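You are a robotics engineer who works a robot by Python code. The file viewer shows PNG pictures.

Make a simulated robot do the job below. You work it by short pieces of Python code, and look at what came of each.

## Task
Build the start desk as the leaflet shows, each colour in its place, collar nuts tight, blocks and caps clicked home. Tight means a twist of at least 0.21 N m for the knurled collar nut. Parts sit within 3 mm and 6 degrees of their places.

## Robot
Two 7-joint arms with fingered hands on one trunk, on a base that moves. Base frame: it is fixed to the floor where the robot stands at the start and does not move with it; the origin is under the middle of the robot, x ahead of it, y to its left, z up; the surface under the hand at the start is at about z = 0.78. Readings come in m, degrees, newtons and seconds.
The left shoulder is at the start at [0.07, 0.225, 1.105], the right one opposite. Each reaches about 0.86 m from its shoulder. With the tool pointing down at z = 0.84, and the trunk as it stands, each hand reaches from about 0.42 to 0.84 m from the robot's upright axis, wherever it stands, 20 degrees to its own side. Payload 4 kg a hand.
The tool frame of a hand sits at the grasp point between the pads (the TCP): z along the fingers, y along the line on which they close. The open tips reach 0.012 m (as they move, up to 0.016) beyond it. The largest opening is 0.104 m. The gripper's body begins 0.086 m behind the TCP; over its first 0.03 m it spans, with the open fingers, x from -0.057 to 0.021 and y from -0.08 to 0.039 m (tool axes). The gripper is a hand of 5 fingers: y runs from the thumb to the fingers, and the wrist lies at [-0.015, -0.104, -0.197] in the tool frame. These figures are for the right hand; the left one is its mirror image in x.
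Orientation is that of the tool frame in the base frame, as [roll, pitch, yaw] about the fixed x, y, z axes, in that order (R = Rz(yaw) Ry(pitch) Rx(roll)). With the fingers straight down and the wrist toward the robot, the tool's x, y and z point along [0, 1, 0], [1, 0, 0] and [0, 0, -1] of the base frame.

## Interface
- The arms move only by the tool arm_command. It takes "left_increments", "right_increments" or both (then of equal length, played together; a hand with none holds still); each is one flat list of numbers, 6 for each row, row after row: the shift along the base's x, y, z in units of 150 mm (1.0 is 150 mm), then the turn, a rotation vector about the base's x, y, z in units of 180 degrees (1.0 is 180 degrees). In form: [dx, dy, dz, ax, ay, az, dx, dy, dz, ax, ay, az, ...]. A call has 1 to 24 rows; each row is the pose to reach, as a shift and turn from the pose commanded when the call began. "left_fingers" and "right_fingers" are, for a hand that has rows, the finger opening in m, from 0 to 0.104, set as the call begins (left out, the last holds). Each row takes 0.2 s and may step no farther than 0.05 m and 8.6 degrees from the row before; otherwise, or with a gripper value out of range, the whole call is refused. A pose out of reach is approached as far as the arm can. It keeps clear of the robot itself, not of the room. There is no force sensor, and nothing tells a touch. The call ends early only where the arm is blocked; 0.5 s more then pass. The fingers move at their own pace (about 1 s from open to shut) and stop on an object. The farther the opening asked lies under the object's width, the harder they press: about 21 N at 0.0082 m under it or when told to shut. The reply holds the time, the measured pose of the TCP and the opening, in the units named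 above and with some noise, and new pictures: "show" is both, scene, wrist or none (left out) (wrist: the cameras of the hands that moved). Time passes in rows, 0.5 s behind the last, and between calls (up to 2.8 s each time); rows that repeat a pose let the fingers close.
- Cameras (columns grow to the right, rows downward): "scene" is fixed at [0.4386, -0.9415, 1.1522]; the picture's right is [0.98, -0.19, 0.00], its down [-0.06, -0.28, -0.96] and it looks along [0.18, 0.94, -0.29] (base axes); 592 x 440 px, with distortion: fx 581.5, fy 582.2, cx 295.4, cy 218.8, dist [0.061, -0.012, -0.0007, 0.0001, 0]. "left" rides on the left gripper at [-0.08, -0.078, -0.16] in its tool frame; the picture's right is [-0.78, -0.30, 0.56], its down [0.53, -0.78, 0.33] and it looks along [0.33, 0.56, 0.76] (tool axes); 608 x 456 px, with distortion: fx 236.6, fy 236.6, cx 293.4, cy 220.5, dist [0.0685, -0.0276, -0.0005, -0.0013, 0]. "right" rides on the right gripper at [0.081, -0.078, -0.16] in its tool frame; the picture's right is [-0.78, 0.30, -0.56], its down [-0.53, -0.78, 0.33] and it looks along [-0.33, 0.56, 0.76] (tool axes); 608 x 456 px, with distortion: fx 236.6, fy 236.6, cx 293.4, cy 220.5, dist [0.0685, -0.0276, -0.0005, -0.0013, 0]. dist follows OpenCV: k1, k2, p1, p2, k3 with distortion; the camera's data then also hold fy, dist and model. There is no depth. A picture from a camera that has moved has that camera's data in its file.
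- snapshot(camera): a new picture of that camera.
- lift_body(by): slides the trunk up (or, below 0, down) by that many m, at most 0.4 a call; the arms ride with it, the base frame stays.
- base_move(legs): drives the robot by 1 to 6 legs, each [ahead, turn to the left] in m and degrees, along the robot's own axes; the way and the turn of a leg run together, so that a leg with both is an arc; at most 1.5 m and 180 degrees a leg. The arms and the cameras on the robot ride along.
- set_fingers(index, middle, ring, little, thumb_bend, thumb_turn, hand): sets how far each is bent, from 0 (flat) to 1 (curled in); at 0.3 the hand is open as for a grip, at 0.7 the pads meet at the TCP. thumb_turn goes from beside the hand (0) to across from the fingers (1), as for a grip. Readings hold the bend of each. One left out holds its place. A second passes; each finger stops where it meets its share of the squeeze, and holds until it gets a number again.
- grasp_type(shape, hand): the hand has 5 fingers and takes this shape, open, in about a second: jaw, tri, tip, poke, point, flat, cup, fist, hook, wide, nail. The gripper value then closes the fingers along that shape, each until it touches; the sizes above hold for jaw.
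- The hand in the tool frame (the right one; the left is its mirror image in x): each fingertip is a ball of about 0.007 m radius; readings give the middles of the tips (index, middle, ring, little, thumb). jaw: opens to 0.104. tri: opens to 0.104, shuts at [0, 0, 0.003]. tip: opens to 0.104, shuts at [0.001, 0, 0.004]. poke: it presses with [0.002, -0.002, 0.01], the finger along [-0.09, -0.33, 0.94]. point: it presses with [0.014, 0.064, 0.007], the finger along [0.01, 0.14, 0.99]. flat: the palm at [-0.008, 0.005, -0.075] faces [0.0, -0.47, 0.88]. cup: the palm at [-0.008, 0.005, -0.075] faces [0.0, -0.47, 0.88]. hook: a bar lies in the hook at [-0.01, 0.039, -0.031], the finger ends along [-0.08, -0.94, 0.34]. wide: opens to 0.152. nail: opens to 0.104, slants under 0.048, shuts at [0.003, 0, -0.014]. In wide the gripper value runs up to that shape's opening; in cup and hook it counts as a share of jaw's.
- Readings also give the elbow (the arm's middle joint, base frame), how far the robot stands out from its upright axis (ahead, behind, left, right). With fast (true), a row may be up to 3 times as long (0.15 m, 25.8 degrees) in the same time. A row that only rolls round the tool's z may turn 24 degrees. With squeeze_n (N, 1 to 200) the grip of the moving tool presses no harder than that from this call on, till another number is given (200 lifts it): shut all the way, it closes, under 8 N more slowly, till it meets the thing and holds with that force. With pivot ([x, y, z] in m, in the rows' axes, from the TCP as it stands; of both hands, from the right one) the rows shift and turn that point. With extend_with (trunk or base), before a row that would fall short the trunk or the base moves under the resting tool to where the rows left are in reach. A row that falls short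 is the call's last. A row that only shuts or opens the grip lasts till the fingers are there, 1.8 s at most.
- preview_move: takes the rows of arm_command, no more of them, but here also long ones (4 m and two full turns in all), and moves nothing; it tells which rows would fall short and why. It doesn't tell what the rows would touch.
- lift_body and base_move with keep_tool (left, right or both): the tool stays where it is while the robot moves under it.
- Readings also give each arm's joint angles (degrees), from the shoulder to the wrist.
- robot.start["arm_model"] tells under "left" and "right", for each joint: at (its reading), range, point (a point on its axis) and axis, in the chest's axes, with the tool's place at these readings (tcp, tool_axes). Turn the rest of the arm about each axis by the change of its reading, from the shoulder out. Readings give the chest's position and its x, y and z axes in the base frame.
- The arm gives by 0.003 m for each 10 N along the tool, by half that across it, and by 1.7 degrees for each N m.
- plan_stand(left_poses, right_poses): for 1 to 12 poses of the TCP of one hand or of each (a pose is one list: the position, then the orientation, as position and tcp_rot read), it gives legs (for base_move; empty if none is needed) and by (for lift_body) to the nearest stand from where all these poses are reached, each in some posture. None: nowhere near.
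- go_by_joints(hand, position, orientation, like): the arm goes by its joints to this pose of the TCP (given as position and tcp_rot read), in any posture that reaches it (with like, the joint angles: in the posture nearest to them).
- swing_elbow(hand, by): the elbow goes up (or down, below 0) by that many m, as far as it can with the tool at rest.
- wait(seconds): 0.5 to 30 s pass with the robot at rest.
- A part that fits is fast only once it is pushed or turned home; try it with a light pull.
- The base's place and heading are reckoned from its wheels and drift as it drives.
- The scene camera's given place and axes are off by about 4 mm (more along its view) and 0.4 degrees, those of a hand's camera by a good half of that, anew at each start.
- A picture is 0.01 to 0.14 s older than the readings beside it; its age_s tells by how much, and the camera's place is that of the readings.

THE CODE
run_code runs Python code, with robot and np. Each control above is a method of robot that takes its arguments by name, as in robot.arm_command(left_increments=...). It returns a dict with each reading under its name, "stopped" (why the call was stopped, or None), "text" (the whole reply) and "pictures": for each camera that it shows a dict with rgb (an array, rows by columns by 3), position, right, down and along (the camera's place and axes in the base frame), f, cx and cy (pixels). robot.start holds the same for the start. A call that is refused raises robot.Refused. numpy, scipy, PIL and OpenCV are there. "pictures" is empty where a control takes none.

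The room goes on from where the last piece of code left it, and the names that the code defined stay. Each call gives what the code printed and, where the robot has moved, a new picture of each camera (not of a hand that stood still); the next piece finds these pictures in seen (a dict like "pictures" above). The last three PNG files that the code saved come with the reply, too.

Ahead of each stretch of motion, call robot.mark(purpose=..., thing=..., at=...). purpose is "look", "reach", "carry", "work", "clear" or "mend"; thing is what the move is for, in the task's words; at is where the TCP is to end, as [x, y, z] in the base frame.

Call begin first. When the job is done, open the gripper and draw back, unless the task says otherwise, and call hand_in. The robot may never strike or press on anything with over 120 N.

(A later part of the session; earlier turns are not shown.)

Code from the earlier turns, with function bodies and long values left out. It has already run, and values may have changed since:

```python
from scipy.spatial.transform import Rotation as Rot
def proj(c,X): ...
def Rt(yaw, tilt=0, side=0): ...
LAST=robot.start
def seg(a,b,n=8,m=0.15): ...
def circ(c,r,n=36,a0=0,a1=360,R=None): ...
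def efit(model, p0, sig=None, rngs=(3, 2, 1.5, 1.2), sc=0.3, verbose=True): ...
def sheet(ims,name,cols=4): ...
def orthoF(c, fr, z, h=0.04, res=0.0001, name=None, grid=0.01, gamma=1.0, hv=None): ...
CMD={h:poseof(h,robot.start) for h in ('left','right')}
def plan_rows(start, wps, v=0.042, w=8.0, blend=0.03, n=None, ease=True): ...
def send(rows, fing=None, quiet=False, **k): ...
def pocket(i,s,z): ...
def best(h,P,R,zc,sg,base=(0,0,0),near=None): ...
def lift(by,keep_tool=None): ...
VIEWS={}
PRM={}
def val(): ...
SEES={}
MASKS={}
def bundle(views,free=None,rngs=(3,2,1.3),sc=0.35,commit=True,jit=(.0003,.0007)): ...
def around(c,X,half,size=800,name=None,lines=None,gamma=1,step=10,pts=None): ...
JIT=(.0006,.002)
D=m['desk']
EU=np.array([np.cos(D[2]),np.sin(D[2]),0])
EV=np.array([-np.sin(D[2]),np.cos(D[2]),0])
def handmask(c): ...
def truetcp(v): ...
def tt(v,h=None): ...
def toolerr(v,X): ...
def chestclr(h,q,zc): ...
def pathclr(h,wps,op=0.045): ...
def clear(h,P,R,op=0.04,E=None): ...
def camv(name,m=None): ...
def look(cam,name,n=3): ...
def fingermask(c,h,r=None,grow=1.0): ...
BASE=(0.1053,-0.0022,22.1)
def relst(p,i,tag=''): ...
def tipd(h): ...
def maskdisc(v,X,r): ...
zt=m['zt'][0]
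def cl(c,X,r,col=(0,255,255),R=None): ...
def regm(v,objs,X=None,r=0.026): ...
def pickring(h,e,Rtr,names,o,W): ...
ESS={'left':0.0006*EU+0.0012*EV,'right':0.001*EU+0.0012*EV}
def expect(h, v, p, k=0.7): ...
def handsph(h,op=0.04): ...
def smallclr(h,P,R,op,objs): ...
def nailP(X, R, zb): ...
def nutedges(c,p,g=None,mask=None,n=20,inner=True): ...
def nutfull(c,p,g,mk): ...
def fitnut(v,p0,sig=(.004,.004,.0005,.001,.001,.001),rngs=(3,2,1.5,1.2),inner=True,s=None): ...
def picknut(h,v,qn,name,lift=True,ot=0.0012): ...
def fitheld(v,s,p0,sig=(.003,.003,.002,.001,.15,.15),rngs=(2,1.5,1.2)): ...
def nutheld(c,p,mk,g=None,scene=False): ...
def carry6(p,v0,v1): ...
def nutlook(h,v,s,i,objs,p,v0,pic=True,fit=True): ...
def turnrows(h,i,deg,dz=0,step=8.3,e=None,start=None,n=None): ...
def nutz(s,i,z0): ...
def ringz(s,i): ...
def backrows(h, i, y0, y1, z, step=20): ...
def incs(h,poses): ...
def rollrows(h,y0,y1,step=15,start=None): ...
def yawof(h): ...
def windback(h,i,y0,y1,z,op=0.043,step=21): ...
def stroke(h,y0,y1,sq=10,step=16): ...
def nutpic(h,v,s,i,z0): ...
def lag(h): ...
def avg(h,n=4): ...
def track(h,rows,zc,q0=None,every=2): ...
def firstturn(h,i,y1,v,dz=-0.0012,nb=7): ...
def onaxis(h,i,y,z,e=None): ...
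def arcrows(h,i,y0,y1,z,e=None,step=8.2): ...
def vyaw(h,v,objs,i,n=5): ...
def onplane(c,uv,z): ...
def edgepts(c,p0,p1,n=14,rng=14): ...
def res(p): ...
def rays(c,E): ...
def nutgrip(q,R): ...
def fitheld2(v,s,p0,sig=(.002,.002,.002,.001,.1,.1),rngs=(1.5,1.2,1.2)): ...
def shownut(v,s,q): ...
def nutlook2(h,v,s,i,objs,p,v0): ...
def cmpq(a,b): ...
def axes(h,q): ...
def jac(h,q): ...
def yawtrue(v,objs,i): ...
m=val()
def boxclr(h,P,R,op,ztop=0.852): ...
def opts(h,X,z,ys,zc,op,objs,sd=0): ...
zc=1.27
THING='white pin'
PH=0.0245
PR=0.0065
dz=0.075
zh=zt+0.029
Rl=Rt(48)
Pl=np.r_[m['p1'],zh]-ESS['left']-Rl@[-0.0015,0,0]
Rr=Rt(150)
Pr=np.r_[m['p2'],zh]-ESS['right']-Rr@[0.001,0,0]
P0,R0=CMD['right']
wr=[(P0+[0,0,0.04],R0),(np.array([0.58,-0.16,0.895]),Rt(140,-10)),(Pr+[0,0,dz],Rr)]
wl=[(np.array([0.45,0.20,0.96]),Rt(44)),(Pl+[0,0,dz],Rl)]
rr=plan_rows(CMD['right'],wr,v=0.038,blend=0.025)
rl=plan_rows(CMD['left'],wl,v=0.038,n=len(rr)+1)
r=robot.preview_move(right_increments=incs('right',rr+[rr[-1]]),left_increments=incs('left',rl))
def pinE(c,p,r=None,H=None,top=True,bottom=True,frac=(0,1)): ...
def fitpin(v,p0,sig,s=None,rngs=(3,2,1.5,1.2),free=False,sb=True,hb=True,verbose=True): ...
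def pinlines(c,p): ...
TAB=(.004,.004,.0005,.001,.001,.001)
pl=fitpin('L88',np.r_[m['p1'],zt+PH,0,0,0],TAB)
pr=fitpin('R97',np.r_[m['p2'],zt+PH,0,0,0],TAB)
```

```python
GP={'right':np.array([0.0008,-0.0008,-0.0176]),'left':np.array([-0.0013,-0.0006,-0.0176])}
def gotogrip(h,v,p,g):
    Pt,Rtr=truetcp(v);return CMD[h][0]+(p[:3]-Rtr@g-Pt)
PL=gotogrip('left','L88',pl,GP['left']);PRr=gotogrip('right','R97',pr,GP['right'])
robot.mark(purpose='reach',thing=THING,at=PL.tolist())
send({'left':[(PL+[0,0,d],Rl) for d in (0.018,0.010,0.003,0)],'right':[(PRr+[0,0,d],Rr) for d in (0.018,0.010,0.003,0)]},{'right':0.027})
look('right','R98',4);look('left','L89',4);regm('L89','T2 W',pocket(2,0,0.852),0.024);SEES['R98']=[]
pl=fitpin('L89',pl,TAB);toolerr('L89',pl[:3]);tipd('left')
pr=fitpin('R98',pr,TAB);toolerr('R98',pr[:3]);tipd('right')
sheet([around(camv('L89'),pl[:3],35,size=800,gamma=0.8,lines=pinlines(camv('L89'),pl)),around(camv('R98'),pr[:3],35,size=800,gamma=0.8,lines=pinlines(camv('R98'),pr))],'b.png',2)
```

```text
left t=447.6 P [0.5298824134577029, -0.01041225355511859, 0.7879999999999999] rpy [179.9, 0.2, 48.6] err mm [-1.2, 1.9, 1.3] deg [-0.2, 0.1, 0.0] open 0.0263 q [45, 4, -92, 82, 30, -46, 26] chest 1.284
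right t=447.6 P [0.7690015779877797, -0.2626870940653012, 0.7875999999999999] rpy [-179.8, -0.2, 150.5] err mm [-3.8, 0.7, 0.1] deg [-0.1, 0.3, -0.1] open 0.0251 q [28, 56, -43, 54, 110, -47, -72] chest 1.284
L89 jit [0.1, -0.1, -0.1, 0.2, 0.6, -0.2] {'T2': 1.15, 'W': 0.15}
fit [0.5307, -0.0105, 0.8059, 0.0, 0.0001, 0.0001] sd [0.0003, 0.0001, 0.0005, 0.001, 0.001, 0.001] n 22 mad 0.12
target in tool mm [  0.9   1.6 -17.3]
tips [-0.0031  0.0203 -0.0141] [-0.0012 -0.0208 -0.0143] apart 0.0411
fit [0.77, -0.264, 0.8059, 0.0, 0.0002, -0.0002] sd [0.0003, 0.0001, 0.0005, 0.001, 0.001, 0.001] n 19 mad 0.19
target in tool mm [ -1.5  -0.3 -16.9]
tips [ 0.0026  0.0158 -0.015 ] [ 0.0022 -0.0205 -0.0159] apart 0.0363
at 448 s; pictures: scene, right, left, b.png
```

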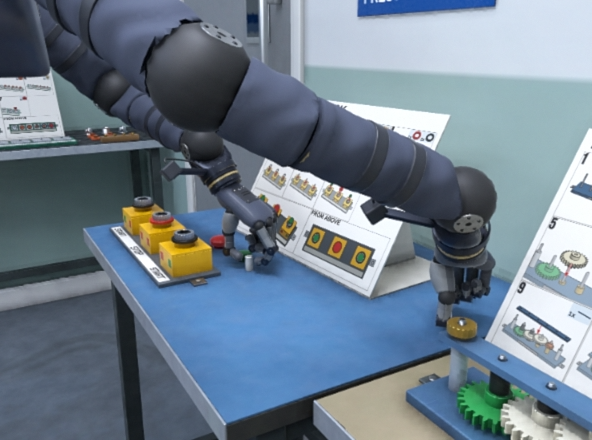

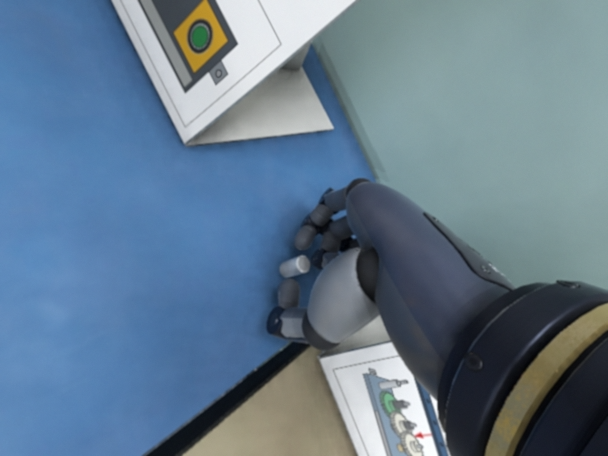

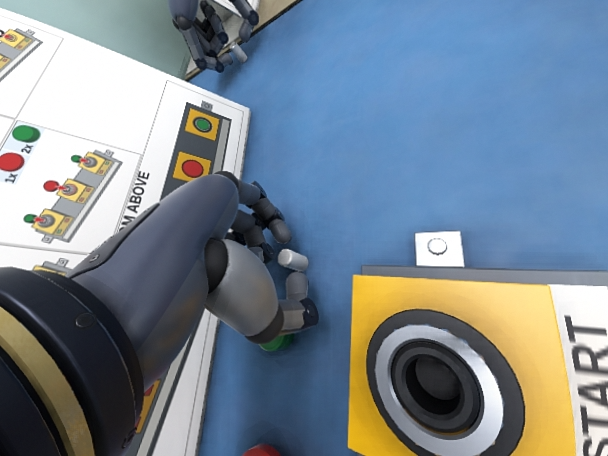

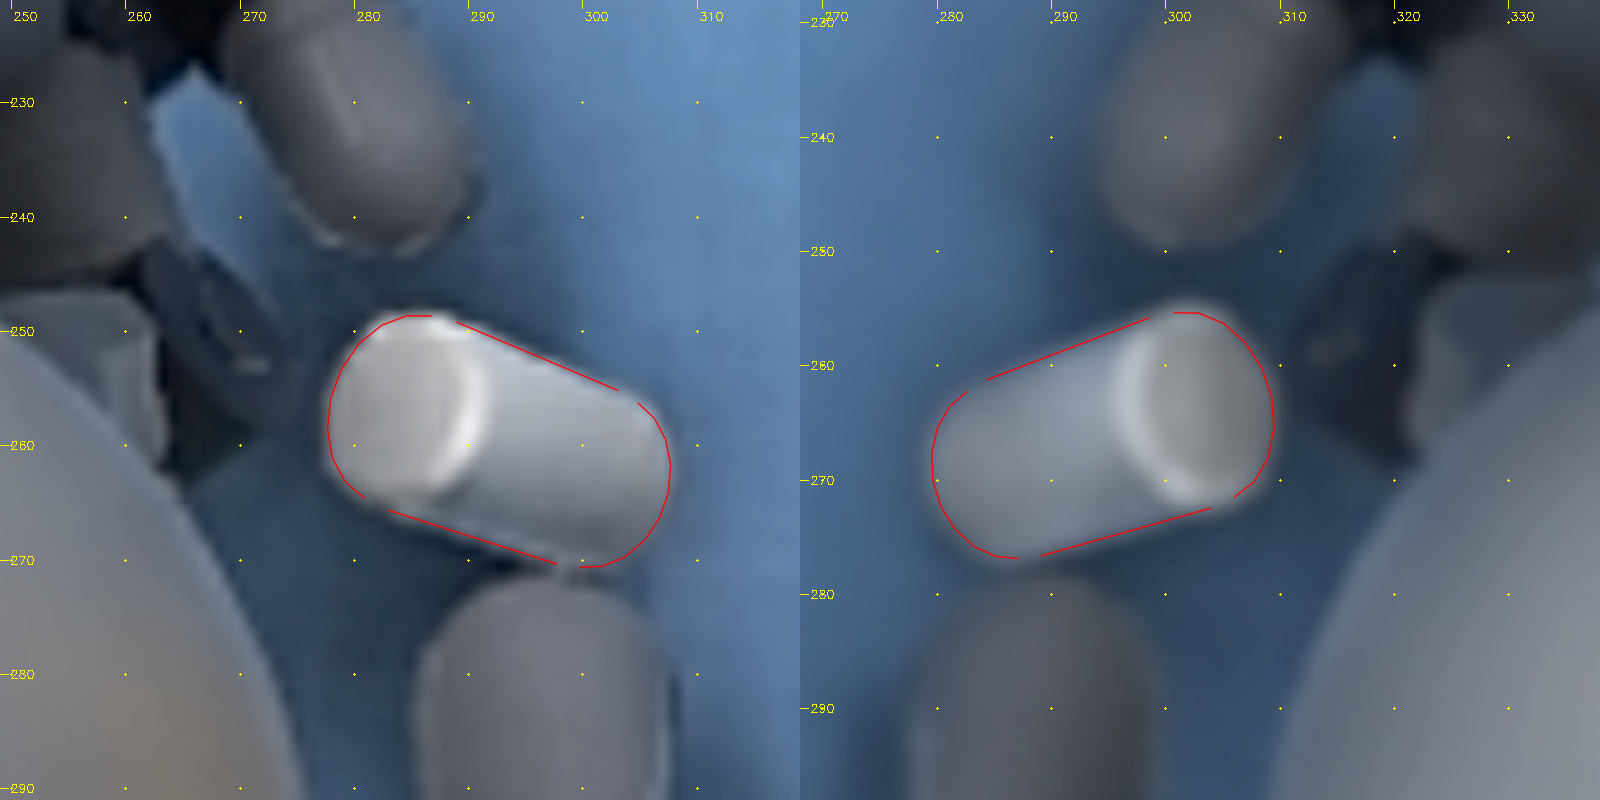

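```python
def regm2(v,objs,X=None,r=0.026):
    SEES[v]=objs.split();MASKS[v]=handmask(VIEWS[v]);PRM.pop('j'+v,None)
    if X is not None: maskdisc(v,X,r)
    bundle([v],free=['j'],jit=JIT,rngs=(5,4,3,2,1.3));print(v,'jit',np.round(PRM['j'+v][0]*1000,1).tolist(),{k[1]:x for k,x in bundle.mad.items()})
regm2('L89','T2 W',pocket(2,0,0.852),0.024);tt('L89')
pl=fitpin('L89',pl,TAB,rngs=(4,3,2,1.2));toolerr('L89',pl[:3])
ims=[]
for v,p in (('L89',pl),('R98',pr)):
    c=camv(v);h=c['cam'];Pt,Rtr=truetcp(v);T=np.array(VIEWS[v]['read'][h+'_fingertips'])[[0,4]];L=pinlines(c,p)
    for t in T:
        X=Pt+Rtr@t;d=X-c['position'];d/=np.linalg.norm(d);a=np.cross(d,[0,0,1]);a/=np.linalg.norm(a);L.append(cl(c,X,0.007,(0,255,0),R=np.c_[a,np.cross(d,a),d]))
    ims.append(around(c,p[:3],40,size=900,gamma=0.7,lines=L))
sheet(ims,'a.png',2)
```

```text
L89 jit [0.1, -0.1, -0.1, 0.2, 0.6, -0.2] {'T2': 1.15, 'W': 0.15}
L89 true TCP [0.5289, -0.0101, 0.7886] minus cmd uvz mm [-1.4, 2.8, 1.9] rot [-0.1, 0.07, -0.0]
fit [0.5305, -0.0105, 0.8062, -0.0, 0.0002, 0.0001] sd [0.0003, 0.0001, 0.0005, 0.001, 0.001, 0.001] n 22 mad 0.11
target in tool mm [  0.8   1.5 -17.6]
at 448 s; pictures: a.png
```

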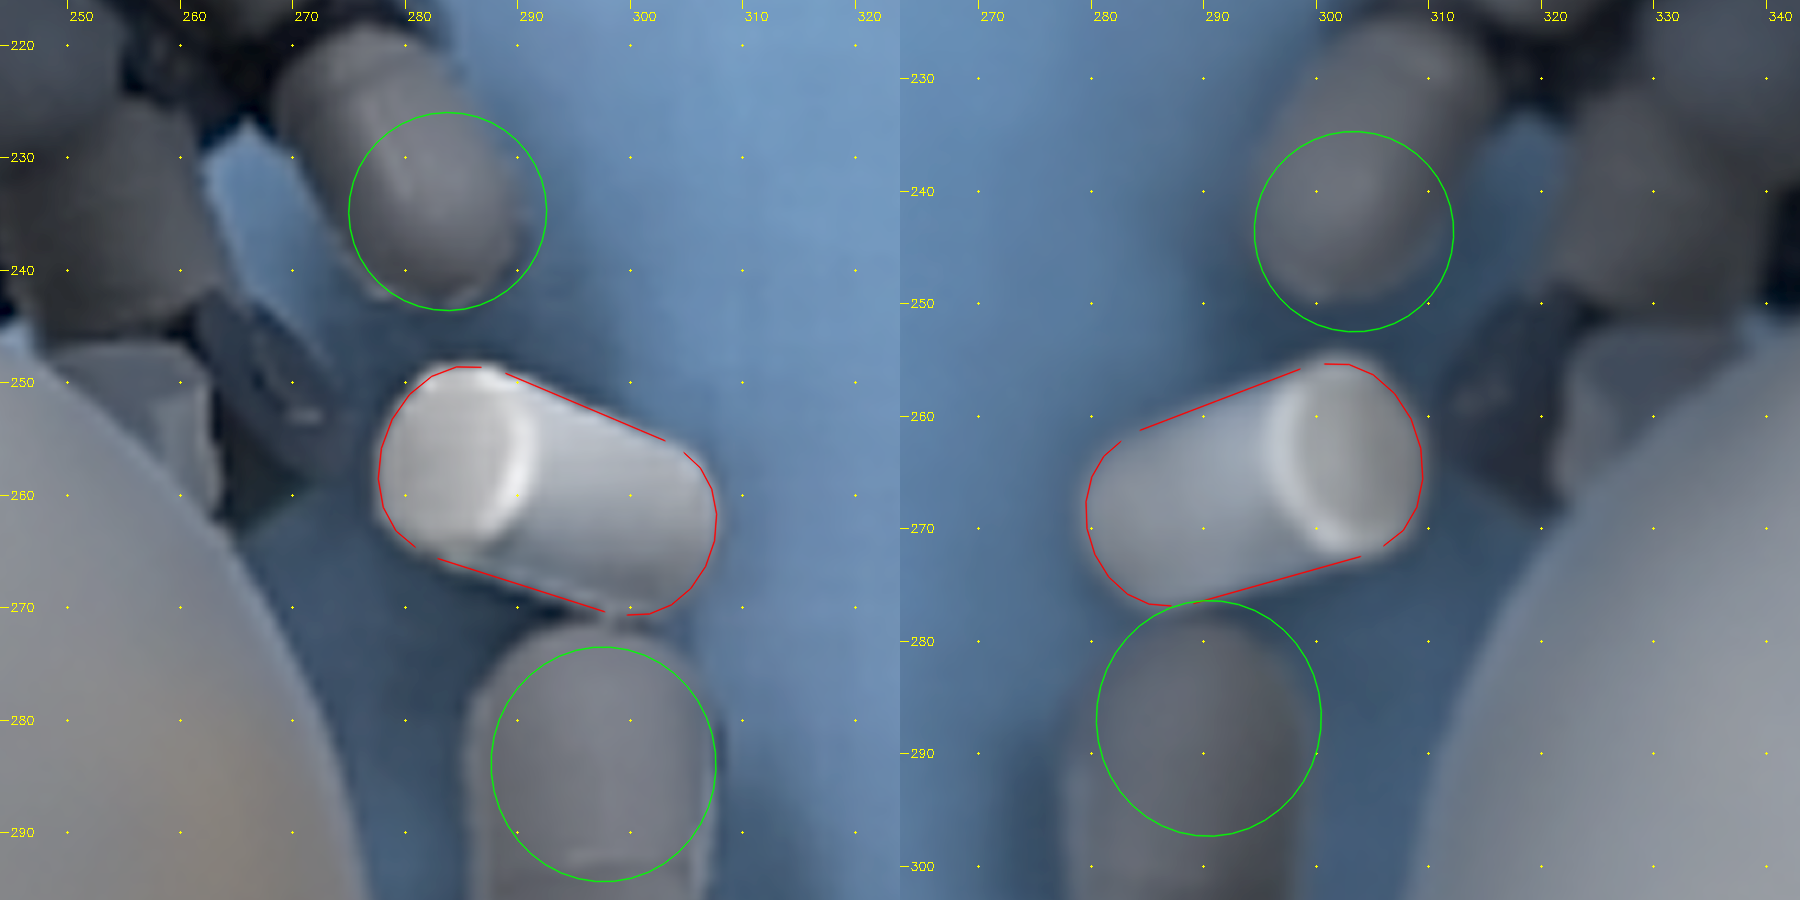

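```python
GP['right']=np.array([0.0013,-0.0012,-0.0168])
PL=gotogrip('left','L89',pl,GP['left']);PRr=gotogrip('right','R98',pr,GP['right'])
send({'left':[(PL,Rl)],'right':[(PRr,Rr)]})
look('right','R99',4);look('left','L90',4);SEES['R99']=[];SEES['L90']=[]
pl=fitpin('L90',pl,TAB);el,_=toolerr('L90',pl[:3]);pr=fitpin('R99',pr,TAB);er,_=toolerr('R99',pr[:3])
if np.abs(el-GP['left'])[:2].max()<0.0016 and np.abs(er-GP['right'])[:2].max()<0.0016:
    send({'left':[(PL,Rl)],'right':[(PRr,Rr)]},{'left':0.0,'right':0.0},squeeze_n=4);dl=tipd('left');dr=tipd('right')
    look('right','R100',4);look('left','L91',4);SEES['R100']=[];SEES['L91']=[]
    HELD=(.002,.002,.001,.001,.1,.1)
    pl=fitpin('L91',pl,HELD);toolerr('L91',pl[:3]);pr=fitpin('R100',pr,HELD);toolerr('R100',pr[:3])
    sheet([around(camv('L91'),pl[:3],35,size=800,gamma=0.8,lines=pinlines(camv('L91'),pl)),around(camv('R100'),pr[:3],35,size=800,gamma=0.8,lines=pinlines(camv('R100'),pr))],'b.png',2)
```

```text
left t=448.4 P [0.5322813083021851, -0.010535960972508375, 0.7870999999999999] rpy [-180.0, 0.2, 48.7] err mm [-1.7, 1.6, 0.5] deg [-0.1, 0.1, 0.1] open 0.0263 q [46, 4, -92, 82, 31, -45, 26] chest 1.284
right t=448.4 P [0.773297416056691, -0.2631295590760002, 0.7862999999999999] rpy [-179.9, -0.2, 150.5] err mm [-2.4, 0.9, -1.3] deg [0.0, 0.2, -0.1] open 0.0278 q [29, 56, -43, 52, 110, -47, -73] chest 1.284
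fit [0.5296, -0.0097, 0.8063, -0.0, 0.0002, 0.0002] sd [0.0003, 0.0001, 0.0004, 0.001, 0.001, 0.001] n 28 mad 0.12
target in tool mm [ -2.5  -0.9 -18.3]
fit [0.7703, -0.2635, 0.8061, 0.0, 0.0002, -0.0004] sd [0.0003, 0.0001, 0.0004, 0.001, 0.001, 0.001] n 26 mad 0.13
target in tool mm [  2.3  -2.3 -19.3]
left t=449.9 P [0.5321783491458532, -0.01083495831719123, 0.7873999999999999] rpy [-180.0, 0.2, 48.7] err mm [-1.8, 1.3, 0.8] deg [-0.1, 0.1, 0.1] open 0.0081 q [46, 4, -92, 82, 31, -46, 26] chest 1.284
right t=449.9 P [0.773097425818615, -0.2631275830511376, 0.7853999999999999] rpy [-179.8, -0.2, 150.5] err mm [-2.6, 0.9, -2.2] deg [-0.1, 0.3, -0.1] open 0.0086 q [29, 56, -43, 52, 110, -48, -73] chest 1.284
tips [-0.0039  0.0101 -0.0126] [-0.0031 -0.0136 -0.0151] apart 0.0237
tips [ 0.0036  0.0095 -0.014 ] [ 0.0021 -0.0136 -0.0147] apart 0.0231
fit [0.5304, -0.0107, 0.8065, -0.0, 0.036, 0.0337] sd [0.0009, 0.0004, 0.0009, 0.001, 0.0232, 0.0213] n 13 mad 0.07
target in tool mm [ -2.4   0.1 -18.3]
fit [0.7713, -0.2644, 0.8064, -0.0, 0.0662, -0.0667] sd [0.0008, 0.0004, 0.0009, 0.001, 0.0258, 0.0206] n 12 mad 0.06
target in tool mm [  1.5  -1.  -18.8]
at 450 s; pictures: scene, right, left, b.png
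```

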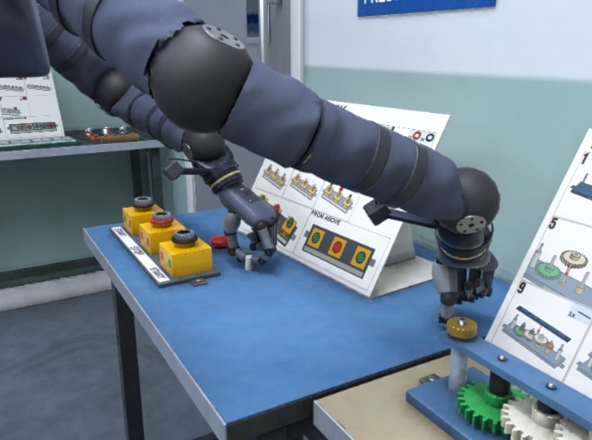

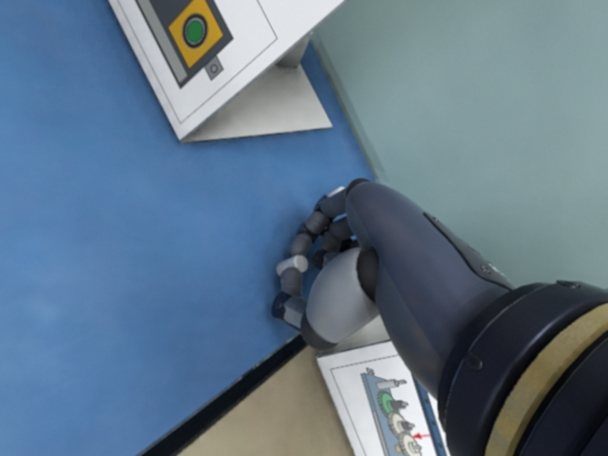

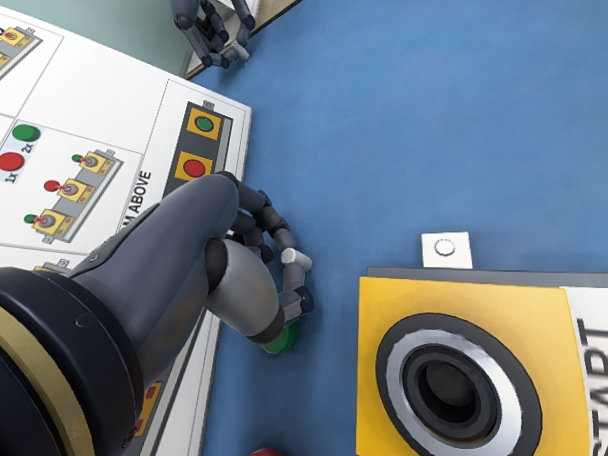

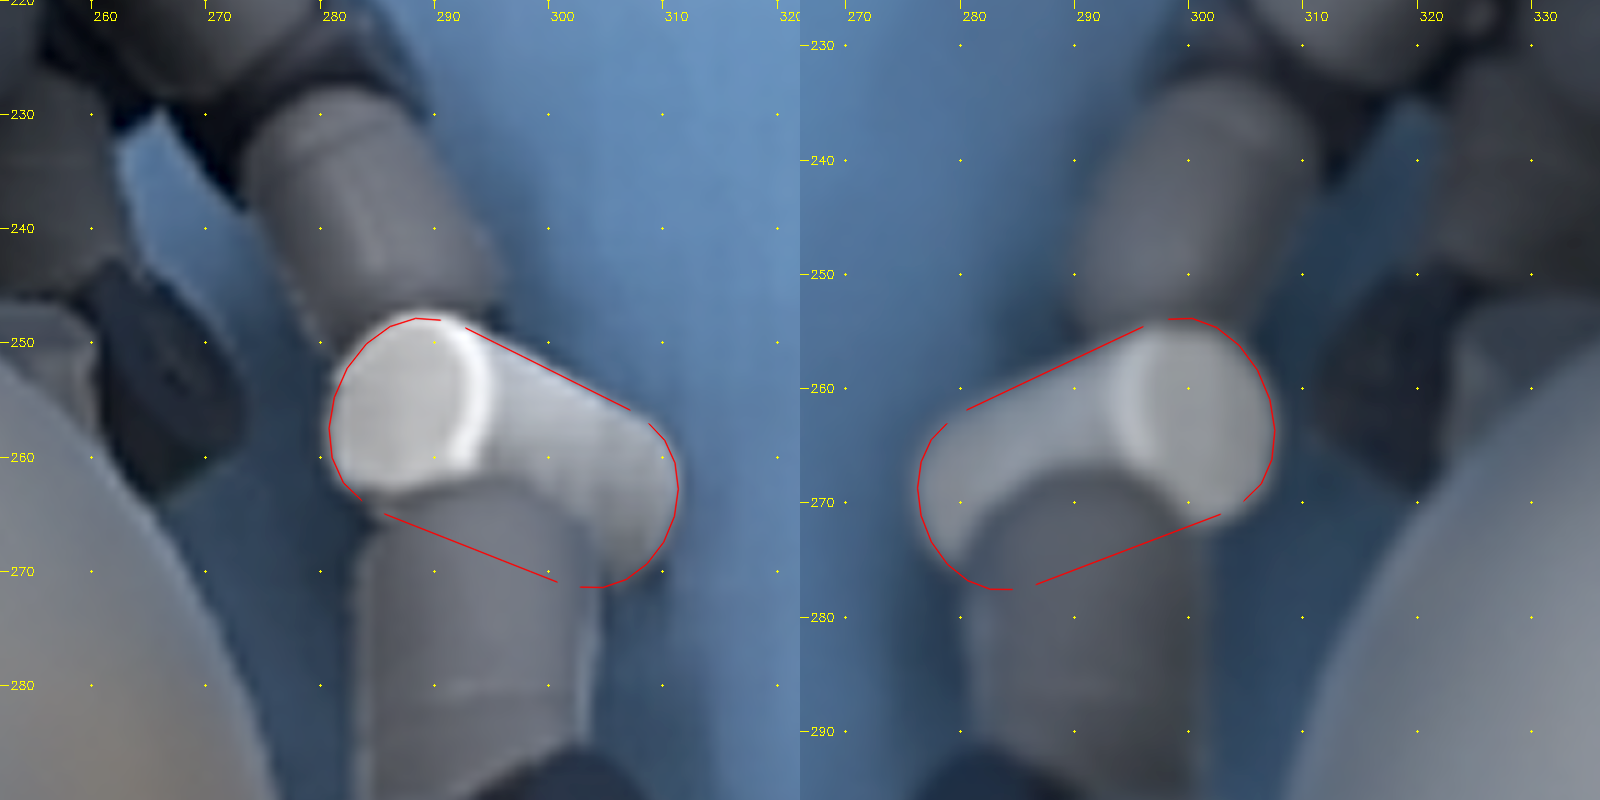

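```python
ims=[]
for v,i in (('L88',2),('R88',1),('R73',0)):
    k=pocket(i,0,0);ims.append(orthoF(camv(v),(k[0],k[1],D[2]),0.828,h=0.05,res=0.000125,gamma=0.8))
sheet(ims,'a.png',3)
```

```text
at 450 s; pictures: none, as the robot has not moved
```

```python
ims=[]
for v,i in (('L88',2),('R88',1),('R73',0)):
    k=pocket(i,0,0);ims.append(orthoF(camv(v),(k[0],k[1],D[2]),0.828,h=0.048,res=0.00015,gamma=0.8))
sheet(ims,'a.png',3)
```

```text
at 450 s; pictures: a.png
```

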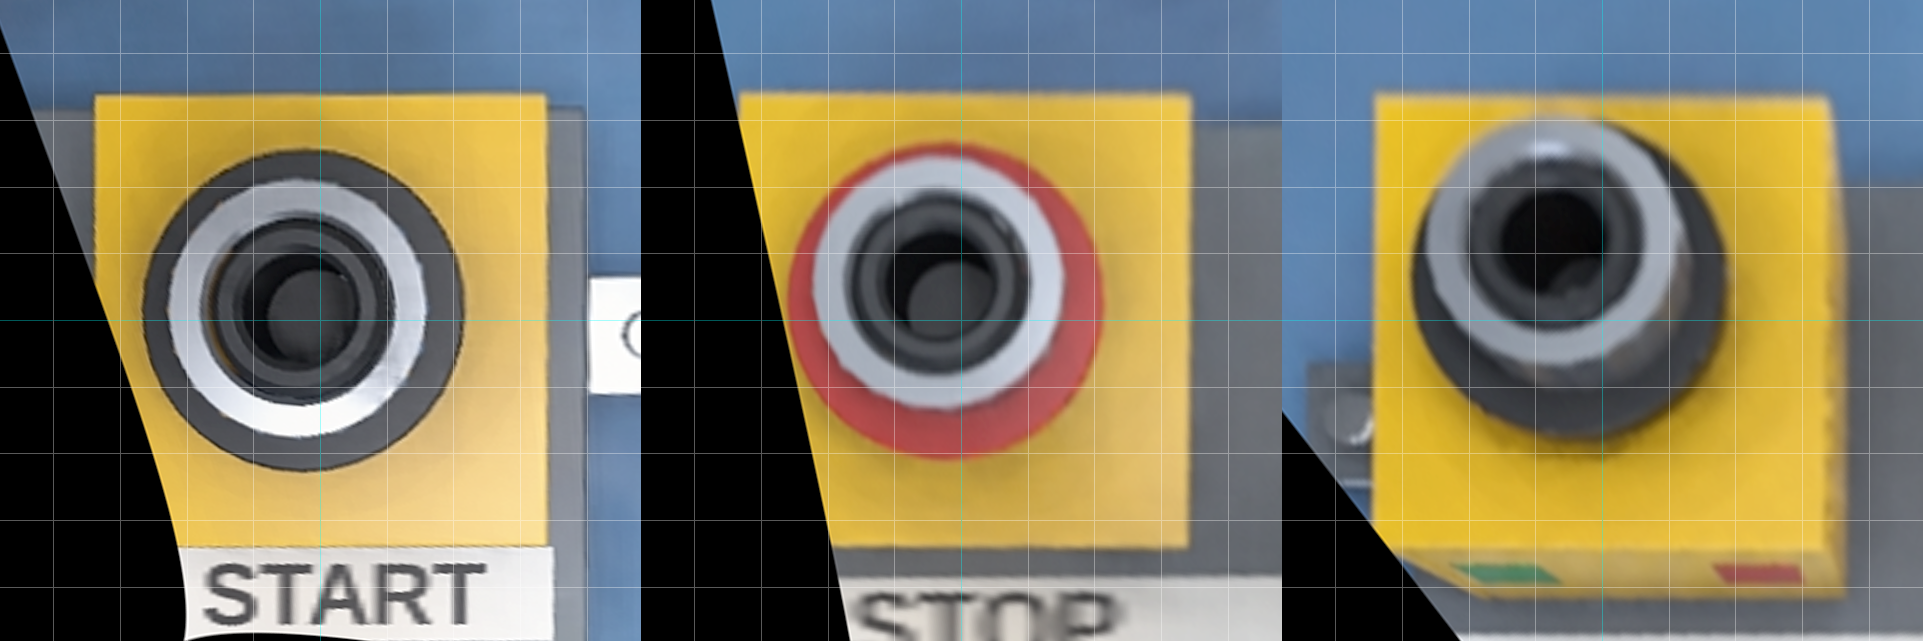

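```python
def hoverpose(h,v,p,X,yaw,lev=0.7,e=None):
    Pt,Rtr=truetcp(v);g=Rtr.T@(p[:3]-Pt);n=Rtr.T@Rot.from_euler('ZYX',[0,p[4],p[5]]).as_matrix()[:,2]
    R=Rt(yaw);nn=R@n;rv=np.cross(nn,[0,0,1.]);R=Rot.from_rotvec(rv*lev).as_matrix()@R
    return np.array(X)-R@g-(ESS[h] if e is None else e),R
HL=hoverpose('left','L91',pl,pocket(0,0,0.8845),88);HR=hoverpose('right','R100',pr,pocket(2,0,0.8845),142)
wl=[(PL+[0,0,0.03],Rl),(np.array([0.49,0.09,0.885]),Rt(60)),(HL[0]+[0.012,-0.012,0.016],HL[1]),HL]
wr=[(PRr+[0,0,0.03],Rr),(np.array([0.60,-0.17,0.885]),Rt(144,-8)),(HR[0]+[0.02,-0.02,0.016],HR[1]),HR]
pathclr('right',wr,0.02);pathclr('left',wl,0.02)
rr=plan_rows(CMD['right'],wr,v=0.036,blend=0.02);rl=plan_rows(CMD['left'],wl,v=0.036,blend=0.02);n=max(len(rr),len(rl));print(len(rr),len(rl))
rl=plan_rows(CMD['left'],wl,v=0.036,blend=0.02,n=n);rr=plan_rows(CMD['right'],wr,v=0.036,blend=0.02,n=n)
print([min(boxclr('left',P,R,0.02)) for P,R in rl],[min(boxclr('right',P,R,0.02)) for P,R in rr])
r=robot.preview_move(right_increments=incs('right',rr),left_increments=incs('left',rl));print(r['text'][:100])
if 'fall short' not in r['text']:
    robot.mark(purpose='carry',thing=THING,at=HL[0].tolist())
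    send({'right':rr,'left':rl});tipd('left');tipd('right')
    look('left','L92',4);look('right','R101',4);look('scene','S76',6)
    regm('L92','T0 T1 W',pocket(0,0,0.852),0.024);tt('L92');regm('R101','T1 T2 W',pocket(2,0,0.852),0.024);tt('R101')
    pl1=carry6(pl,'L91','L92');pr1=carry6(pr,'R100','R101');relst(pl1,0,'pred');relst(pr1,2,'pred')
    cs=camv('S76')
    sheet([around(camv('L92'),pl1[:3],35,size=600,gamma=0.8,lines=pinlines(camv('L92'),pl1)),around(cs,pl1[:3]-[0,0,0.015],18,size=600,gamma=0.8,lines=pinlines(cs,pl1)),
           around(camv('R101'),pr1[:3],35,size=600,gamma=0.8,lines=pinlines(camv('R101'),pr1)),around(cs,pr1[:3]-[0,0,0.015],18,size=600,gamma=0.8,lines=pinlines(cs,pr1))],'b.png',2)
```

```text
min clearance {'leaf': (0.025, 4), 'belt': (0.026, 9), 'wall': (0.14, 12)}
min clearance {'leaf': (0.048, 7), 'belt': (0.349, 4), 'wall': (0.285, 12)}
15 12
[0.034, 0.035, 0.04, 0.047, 0.06, 0.067, 0.058, 0.048, 0.045, 0.045, 0.052, 0.043, 0.037, 0.028, 0.021] [0.343, 0.332, 0.311, 0.292, 0.262, 0.233, 0.205, 0.174, 0.143, 0.114, 0.088, 0.068, 0.046, 0.028, 0.02]
every row is in reach
left fingertips at the last pose, as now bent (base frame): [[0.353, 0.241, 0.
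right t=454.0 P [0.42230326770817833, 0.002351264760867945, 0.8643999999999998] rpy [176.4, 0.9, 142.4] err mm [-3.0, -0.6, -1.5] deg [0.0, -0.0, -0.1] open 0.0072 q [1, 52, -59, 138, -4, -62, 47] chest 1.284
left t=454.0 P [0.3443892850925342, 0.2442328707439792, 0.8669999999999999] rpy [177.9, 0.3, 88.8] err mm [0.6, 2.9, 0.8] deg [-0.1, -0.2, 0.2] open 0.0076 q [26, 59, -82, 138, -3, -64, 67] chest 1.284
tips [-0.0039  0.0101 -0.0126] [-0.0031 -0.0136 -0.0151] apart 0.0237
tips [ 0.0042  0.0094 -0.013 ] [ 0.0021 -0.0136 -0.0147] apart 0.0230
L92 jit [-0.0, 0.5, -0.3, 0.5, 0.7, 3.9] {'T0': 0.24, 'T1': 0.13, 'W': 0.12}
L92 true TCP [0.3421, 0.2445, 0.8664] minus cmd uvz mm [-0.6, 3.5, 0.2] rot [-0.12, 0.01, -0.02]
R101 jit [0.3, 0.5, 0.1, -0.1, 0.1, -0.3] {'T1': 0.15, 'T2': 0.13, 'W': 0.07}
R101 true TCP [0.4228, 0.0019, 0.8662] minus cmd uvz mm [-2.7, -0.1, 0.4] rot [-0.04, -0.0, -0.14]
pred u -0.8 v 1.9 z 0.8847 yaw -18.7 pitch 0.8 roll -0.0
pred u -3.7 v -1.3 z 0.8849 yaw -18.7 pitch 1.2 roll -1.0
at 454 s; pictures: scene, right, left, b.png
```

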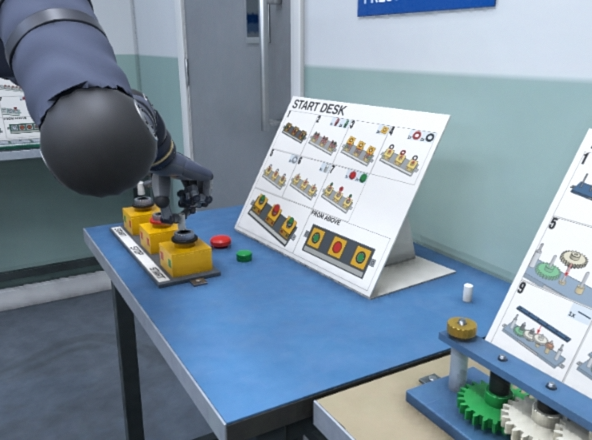

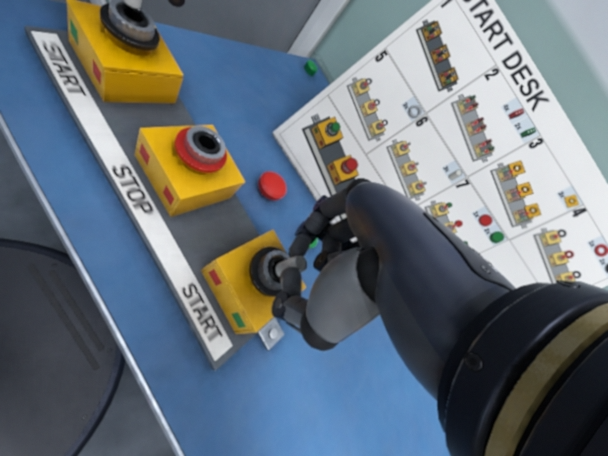

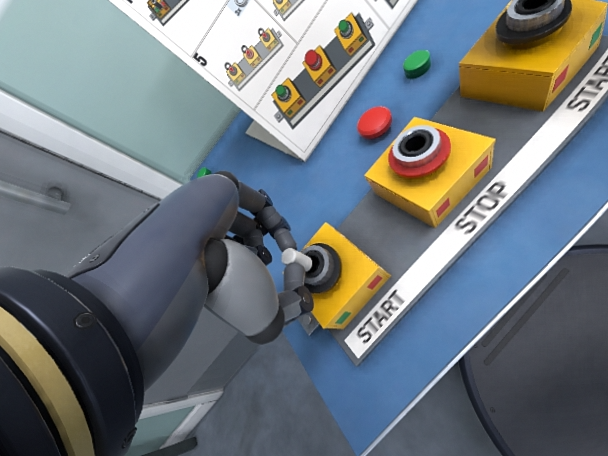

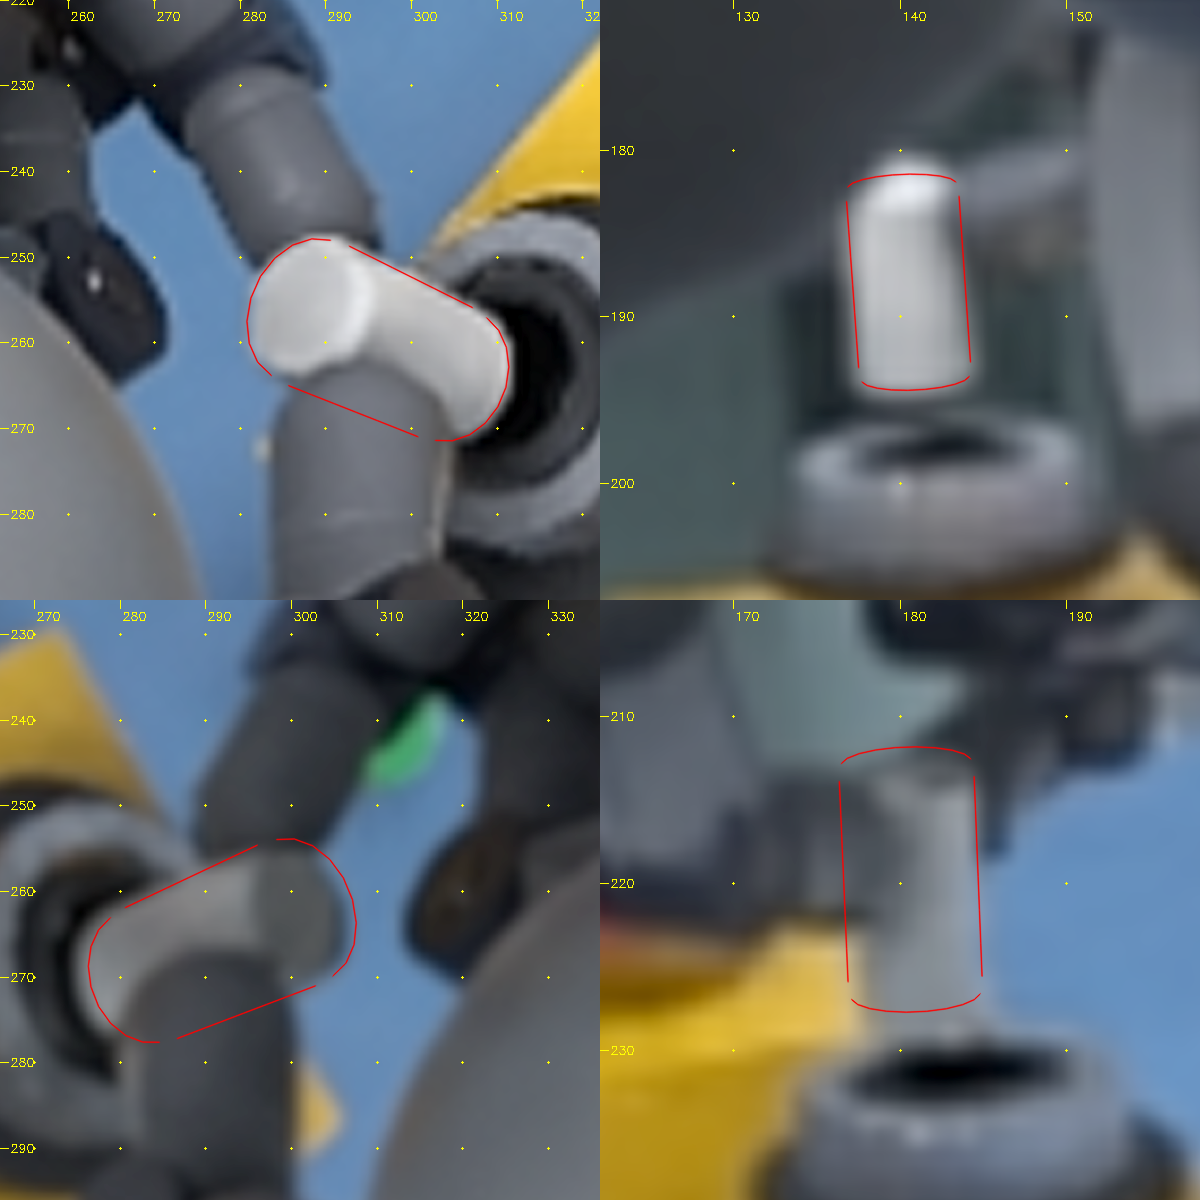

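```python
def fitpin2(v,p0,s=None,sig=(.002,.002,.002,.001,.06,.06),rngs=(2,1.5,1.2),parts=(0,1,2,3),sparts=(1,2,3),frac=(0,0.55),hb=True):
    c=camv(v);mk=handmask(VIEWS[v]);o=dict(thr=6)
    Pt,Rtr=truetcp(v);T=np.array(VIEWS[v]['read'][c['cam']+'_fingertips'])[4];u=proj(c,Pt+Rtr@T)
    mk=np.ones_like(mk);yy,xx=np.mgrid[:mk.shape[0],:mk.shape[1]];mk&=~(((xx-u[0])**2+np.minimum(yy-u[1],0)**2)<13.0**2)
    if s: cs=camv(s)
    def mod(p):
        Eh=pinE(c,p);out=[(c,Eh[j],dict(o,mask=mk)) for j in parts]
        if s: Es=pinE(cs,p,frac=frac);out+=[(cs,Es[j],o) for j in sparts]
        return out
    return efit(mod,p0,sig,rngs=rngs)
def pinrep(p,i):
    R=Rot.from_euler('ZYX',[0,p[4],p[5]]).as_matrix();B=p[:3]-R[:,2]*PH;d=B-pocket(i,0,0);n=R[:,2]
    print('   pin foot u %.1f v %.1f z %.4f; lean u %.1f v %.1f deg'%(d@EU*1e3,d@EV*1e3,B[2],np.degrees(n@EU),np.degrees(n@EV)));return B
def showpins(items,s,name='b.png'):
    cs=camv(s);ims=[]
    for v,p in items: ims+=[around(camv(v),p[:3]-[0,0,0.012],32,size=600,gamma=0.7,lines=pinlines(camv(v),p)),around(cs,p[:3]-[0,0,0.015],18,size=600,gamma=0.7,lines=pinlines(cs,p))]
    sheet(ims,name,2)
pl1=fitpin2('L92',pl1,'S76');pinrep(pl1,0);toolerr('L92',pl1[:3])
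p0=pr1.copy();p0[2]-=0.0015
pr1=fitpin2('R101',p0,'S76');pinrep(pr1,2);toolerr('R101',pr1[:3])
showpins([('L92',pl1),('R101',pr1)],'S76')
```

```text
fit [0.3416, 0.2419, 0.8846, -0.0, 0.0288, -0.0011] sd [0.0002, 0.0002, 0.0002, 0.001, 0.0117, 0.0096] n 48 mad 0.08
   pin foot u -1.4 v 1.8 z 0.8601; lean u 1.6 v -0.5 deg
target in tool mm [ -2.7   0.2 -18.1]
fit [0.4224, 0.0012, 0.8813, 0.0, 0.0897, 0.0105] sd [0.0003, 0.0001, 0.0002, 0.001, 0.0153, 0.0096] n 49 mad 0.21
   pin foot u -3.5 v -1.2 z 0.8569; lean u 4.7 v -2.2 deg
target in tool mm [ -0.4   0.2 -15.1]
at 454 s; pictures: b.png
```

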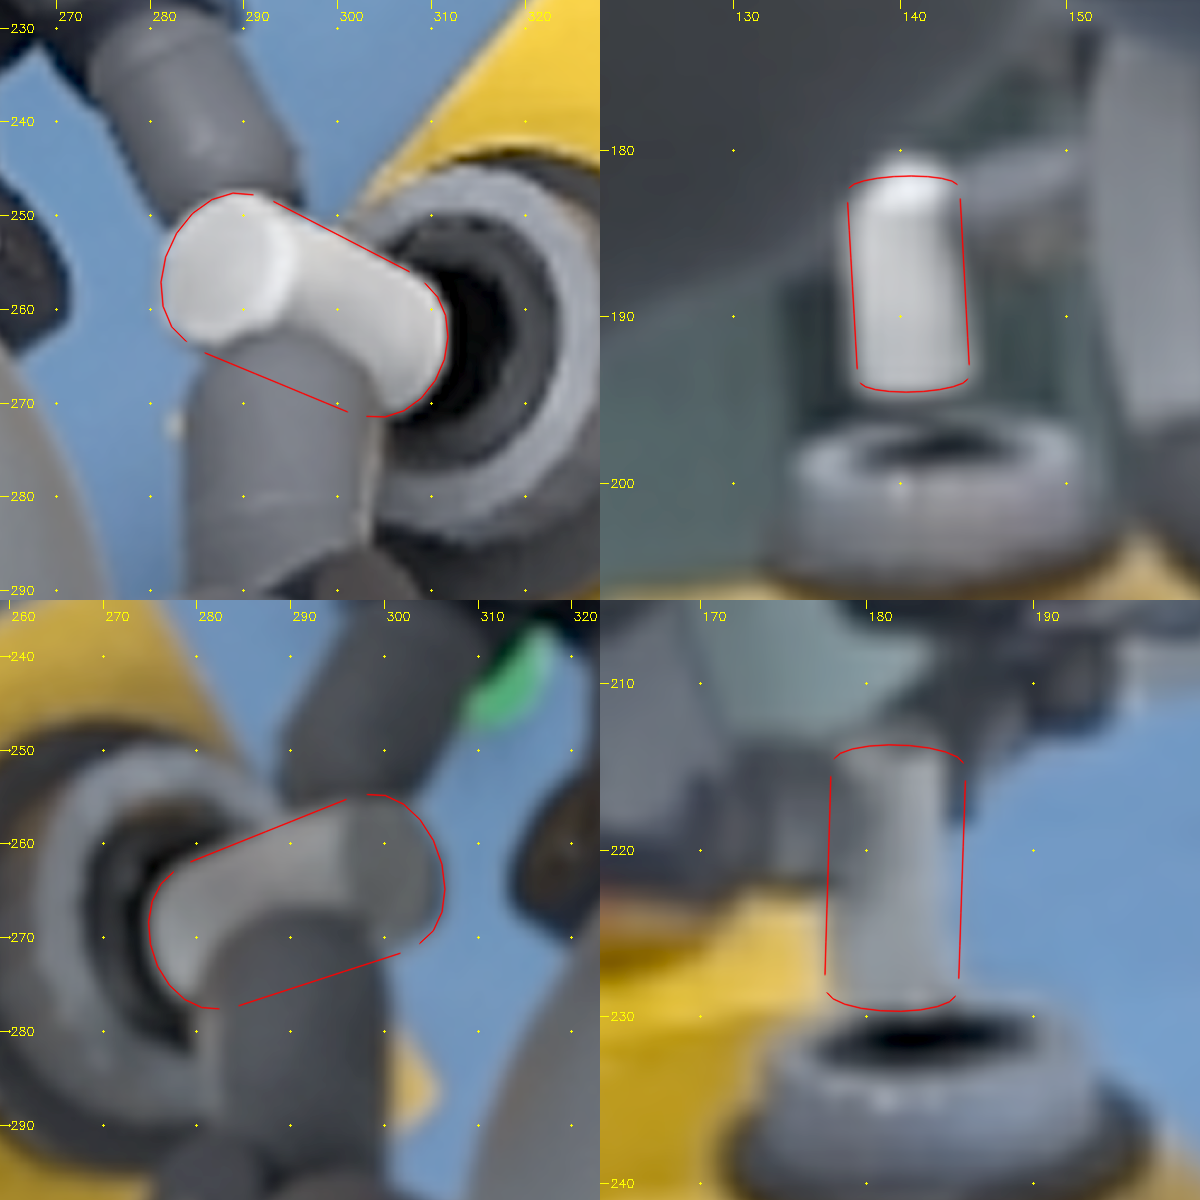

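```python
p0=carry6(pr,'R100','R101');c=camv('R101');ray=p0[:3]-c['position'];ray/=np.linalg.norm(ray)
for d in (0.0,0.002,0.004):
    p=p0.copy();p[:3]+=ray*d
    q=fitpin2('R101',p,'S76',sig=(.002,.002,.0005,.001,.04,.04),sparts=(2,3),frac=(0.05,0.45),rngs=(1.6,1.2,1.2));pinrep(q,2);toolerr('R101',q[:3])
    if d==0.002: pr1=q
showpins([('R101',pr1)],'S76')
cs=camv('S76');sheet([around(cs,pr1[:3]-[0,0,0.015],14,size=900,gamma=1.0),around(cs,pr1[:3]-[0,0,0.015],14,size=900,gamma=1.0,lines=pinlines(cs,pr1))],'a.png',2)
```

```text
fit [0.4206, 0.001, 0.8831, 0.0, 0.0455, 0.0182] sd [0.0003, 0.0001, 0.0002, 0.001, 0.0153, 0.0097] n 39 mad 0.18
   pin foot u -4.2 v -1.0 z 0.8587; lean u 2.1 v -1.8 deg
target in tool mm [  0.9  -1.  -17. ]
fit [0.4214, 0.0011, 0.8824, 0.0, 0.0609, 0.0148] sd [0.0003, 0.0001, 0.0002, 0.001, 0.0152, 0.0096] n 38 mad 0.23
   pin foot u -3.9 v -1.1 z 0.8579; lean u 3.0 v -1.9 deg
target in tool mm [  0.4  -0.5 -16.2]
fit [0.4218, 0.0012, 0.8819, 0.0, 0.0742, 0.0114] sd [0.0003, 0.0001, 0.0002, 0.001, 0.0151, 0.0095] n 39 mad 0.15
   pin foot u -3.7 v -1.2 z 0.8574; lean u 3.8 v -2.0 deg
target in tool mm [  0.   -0.2 -15.7]
at 454 s; pictures: b.png, a.png
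```

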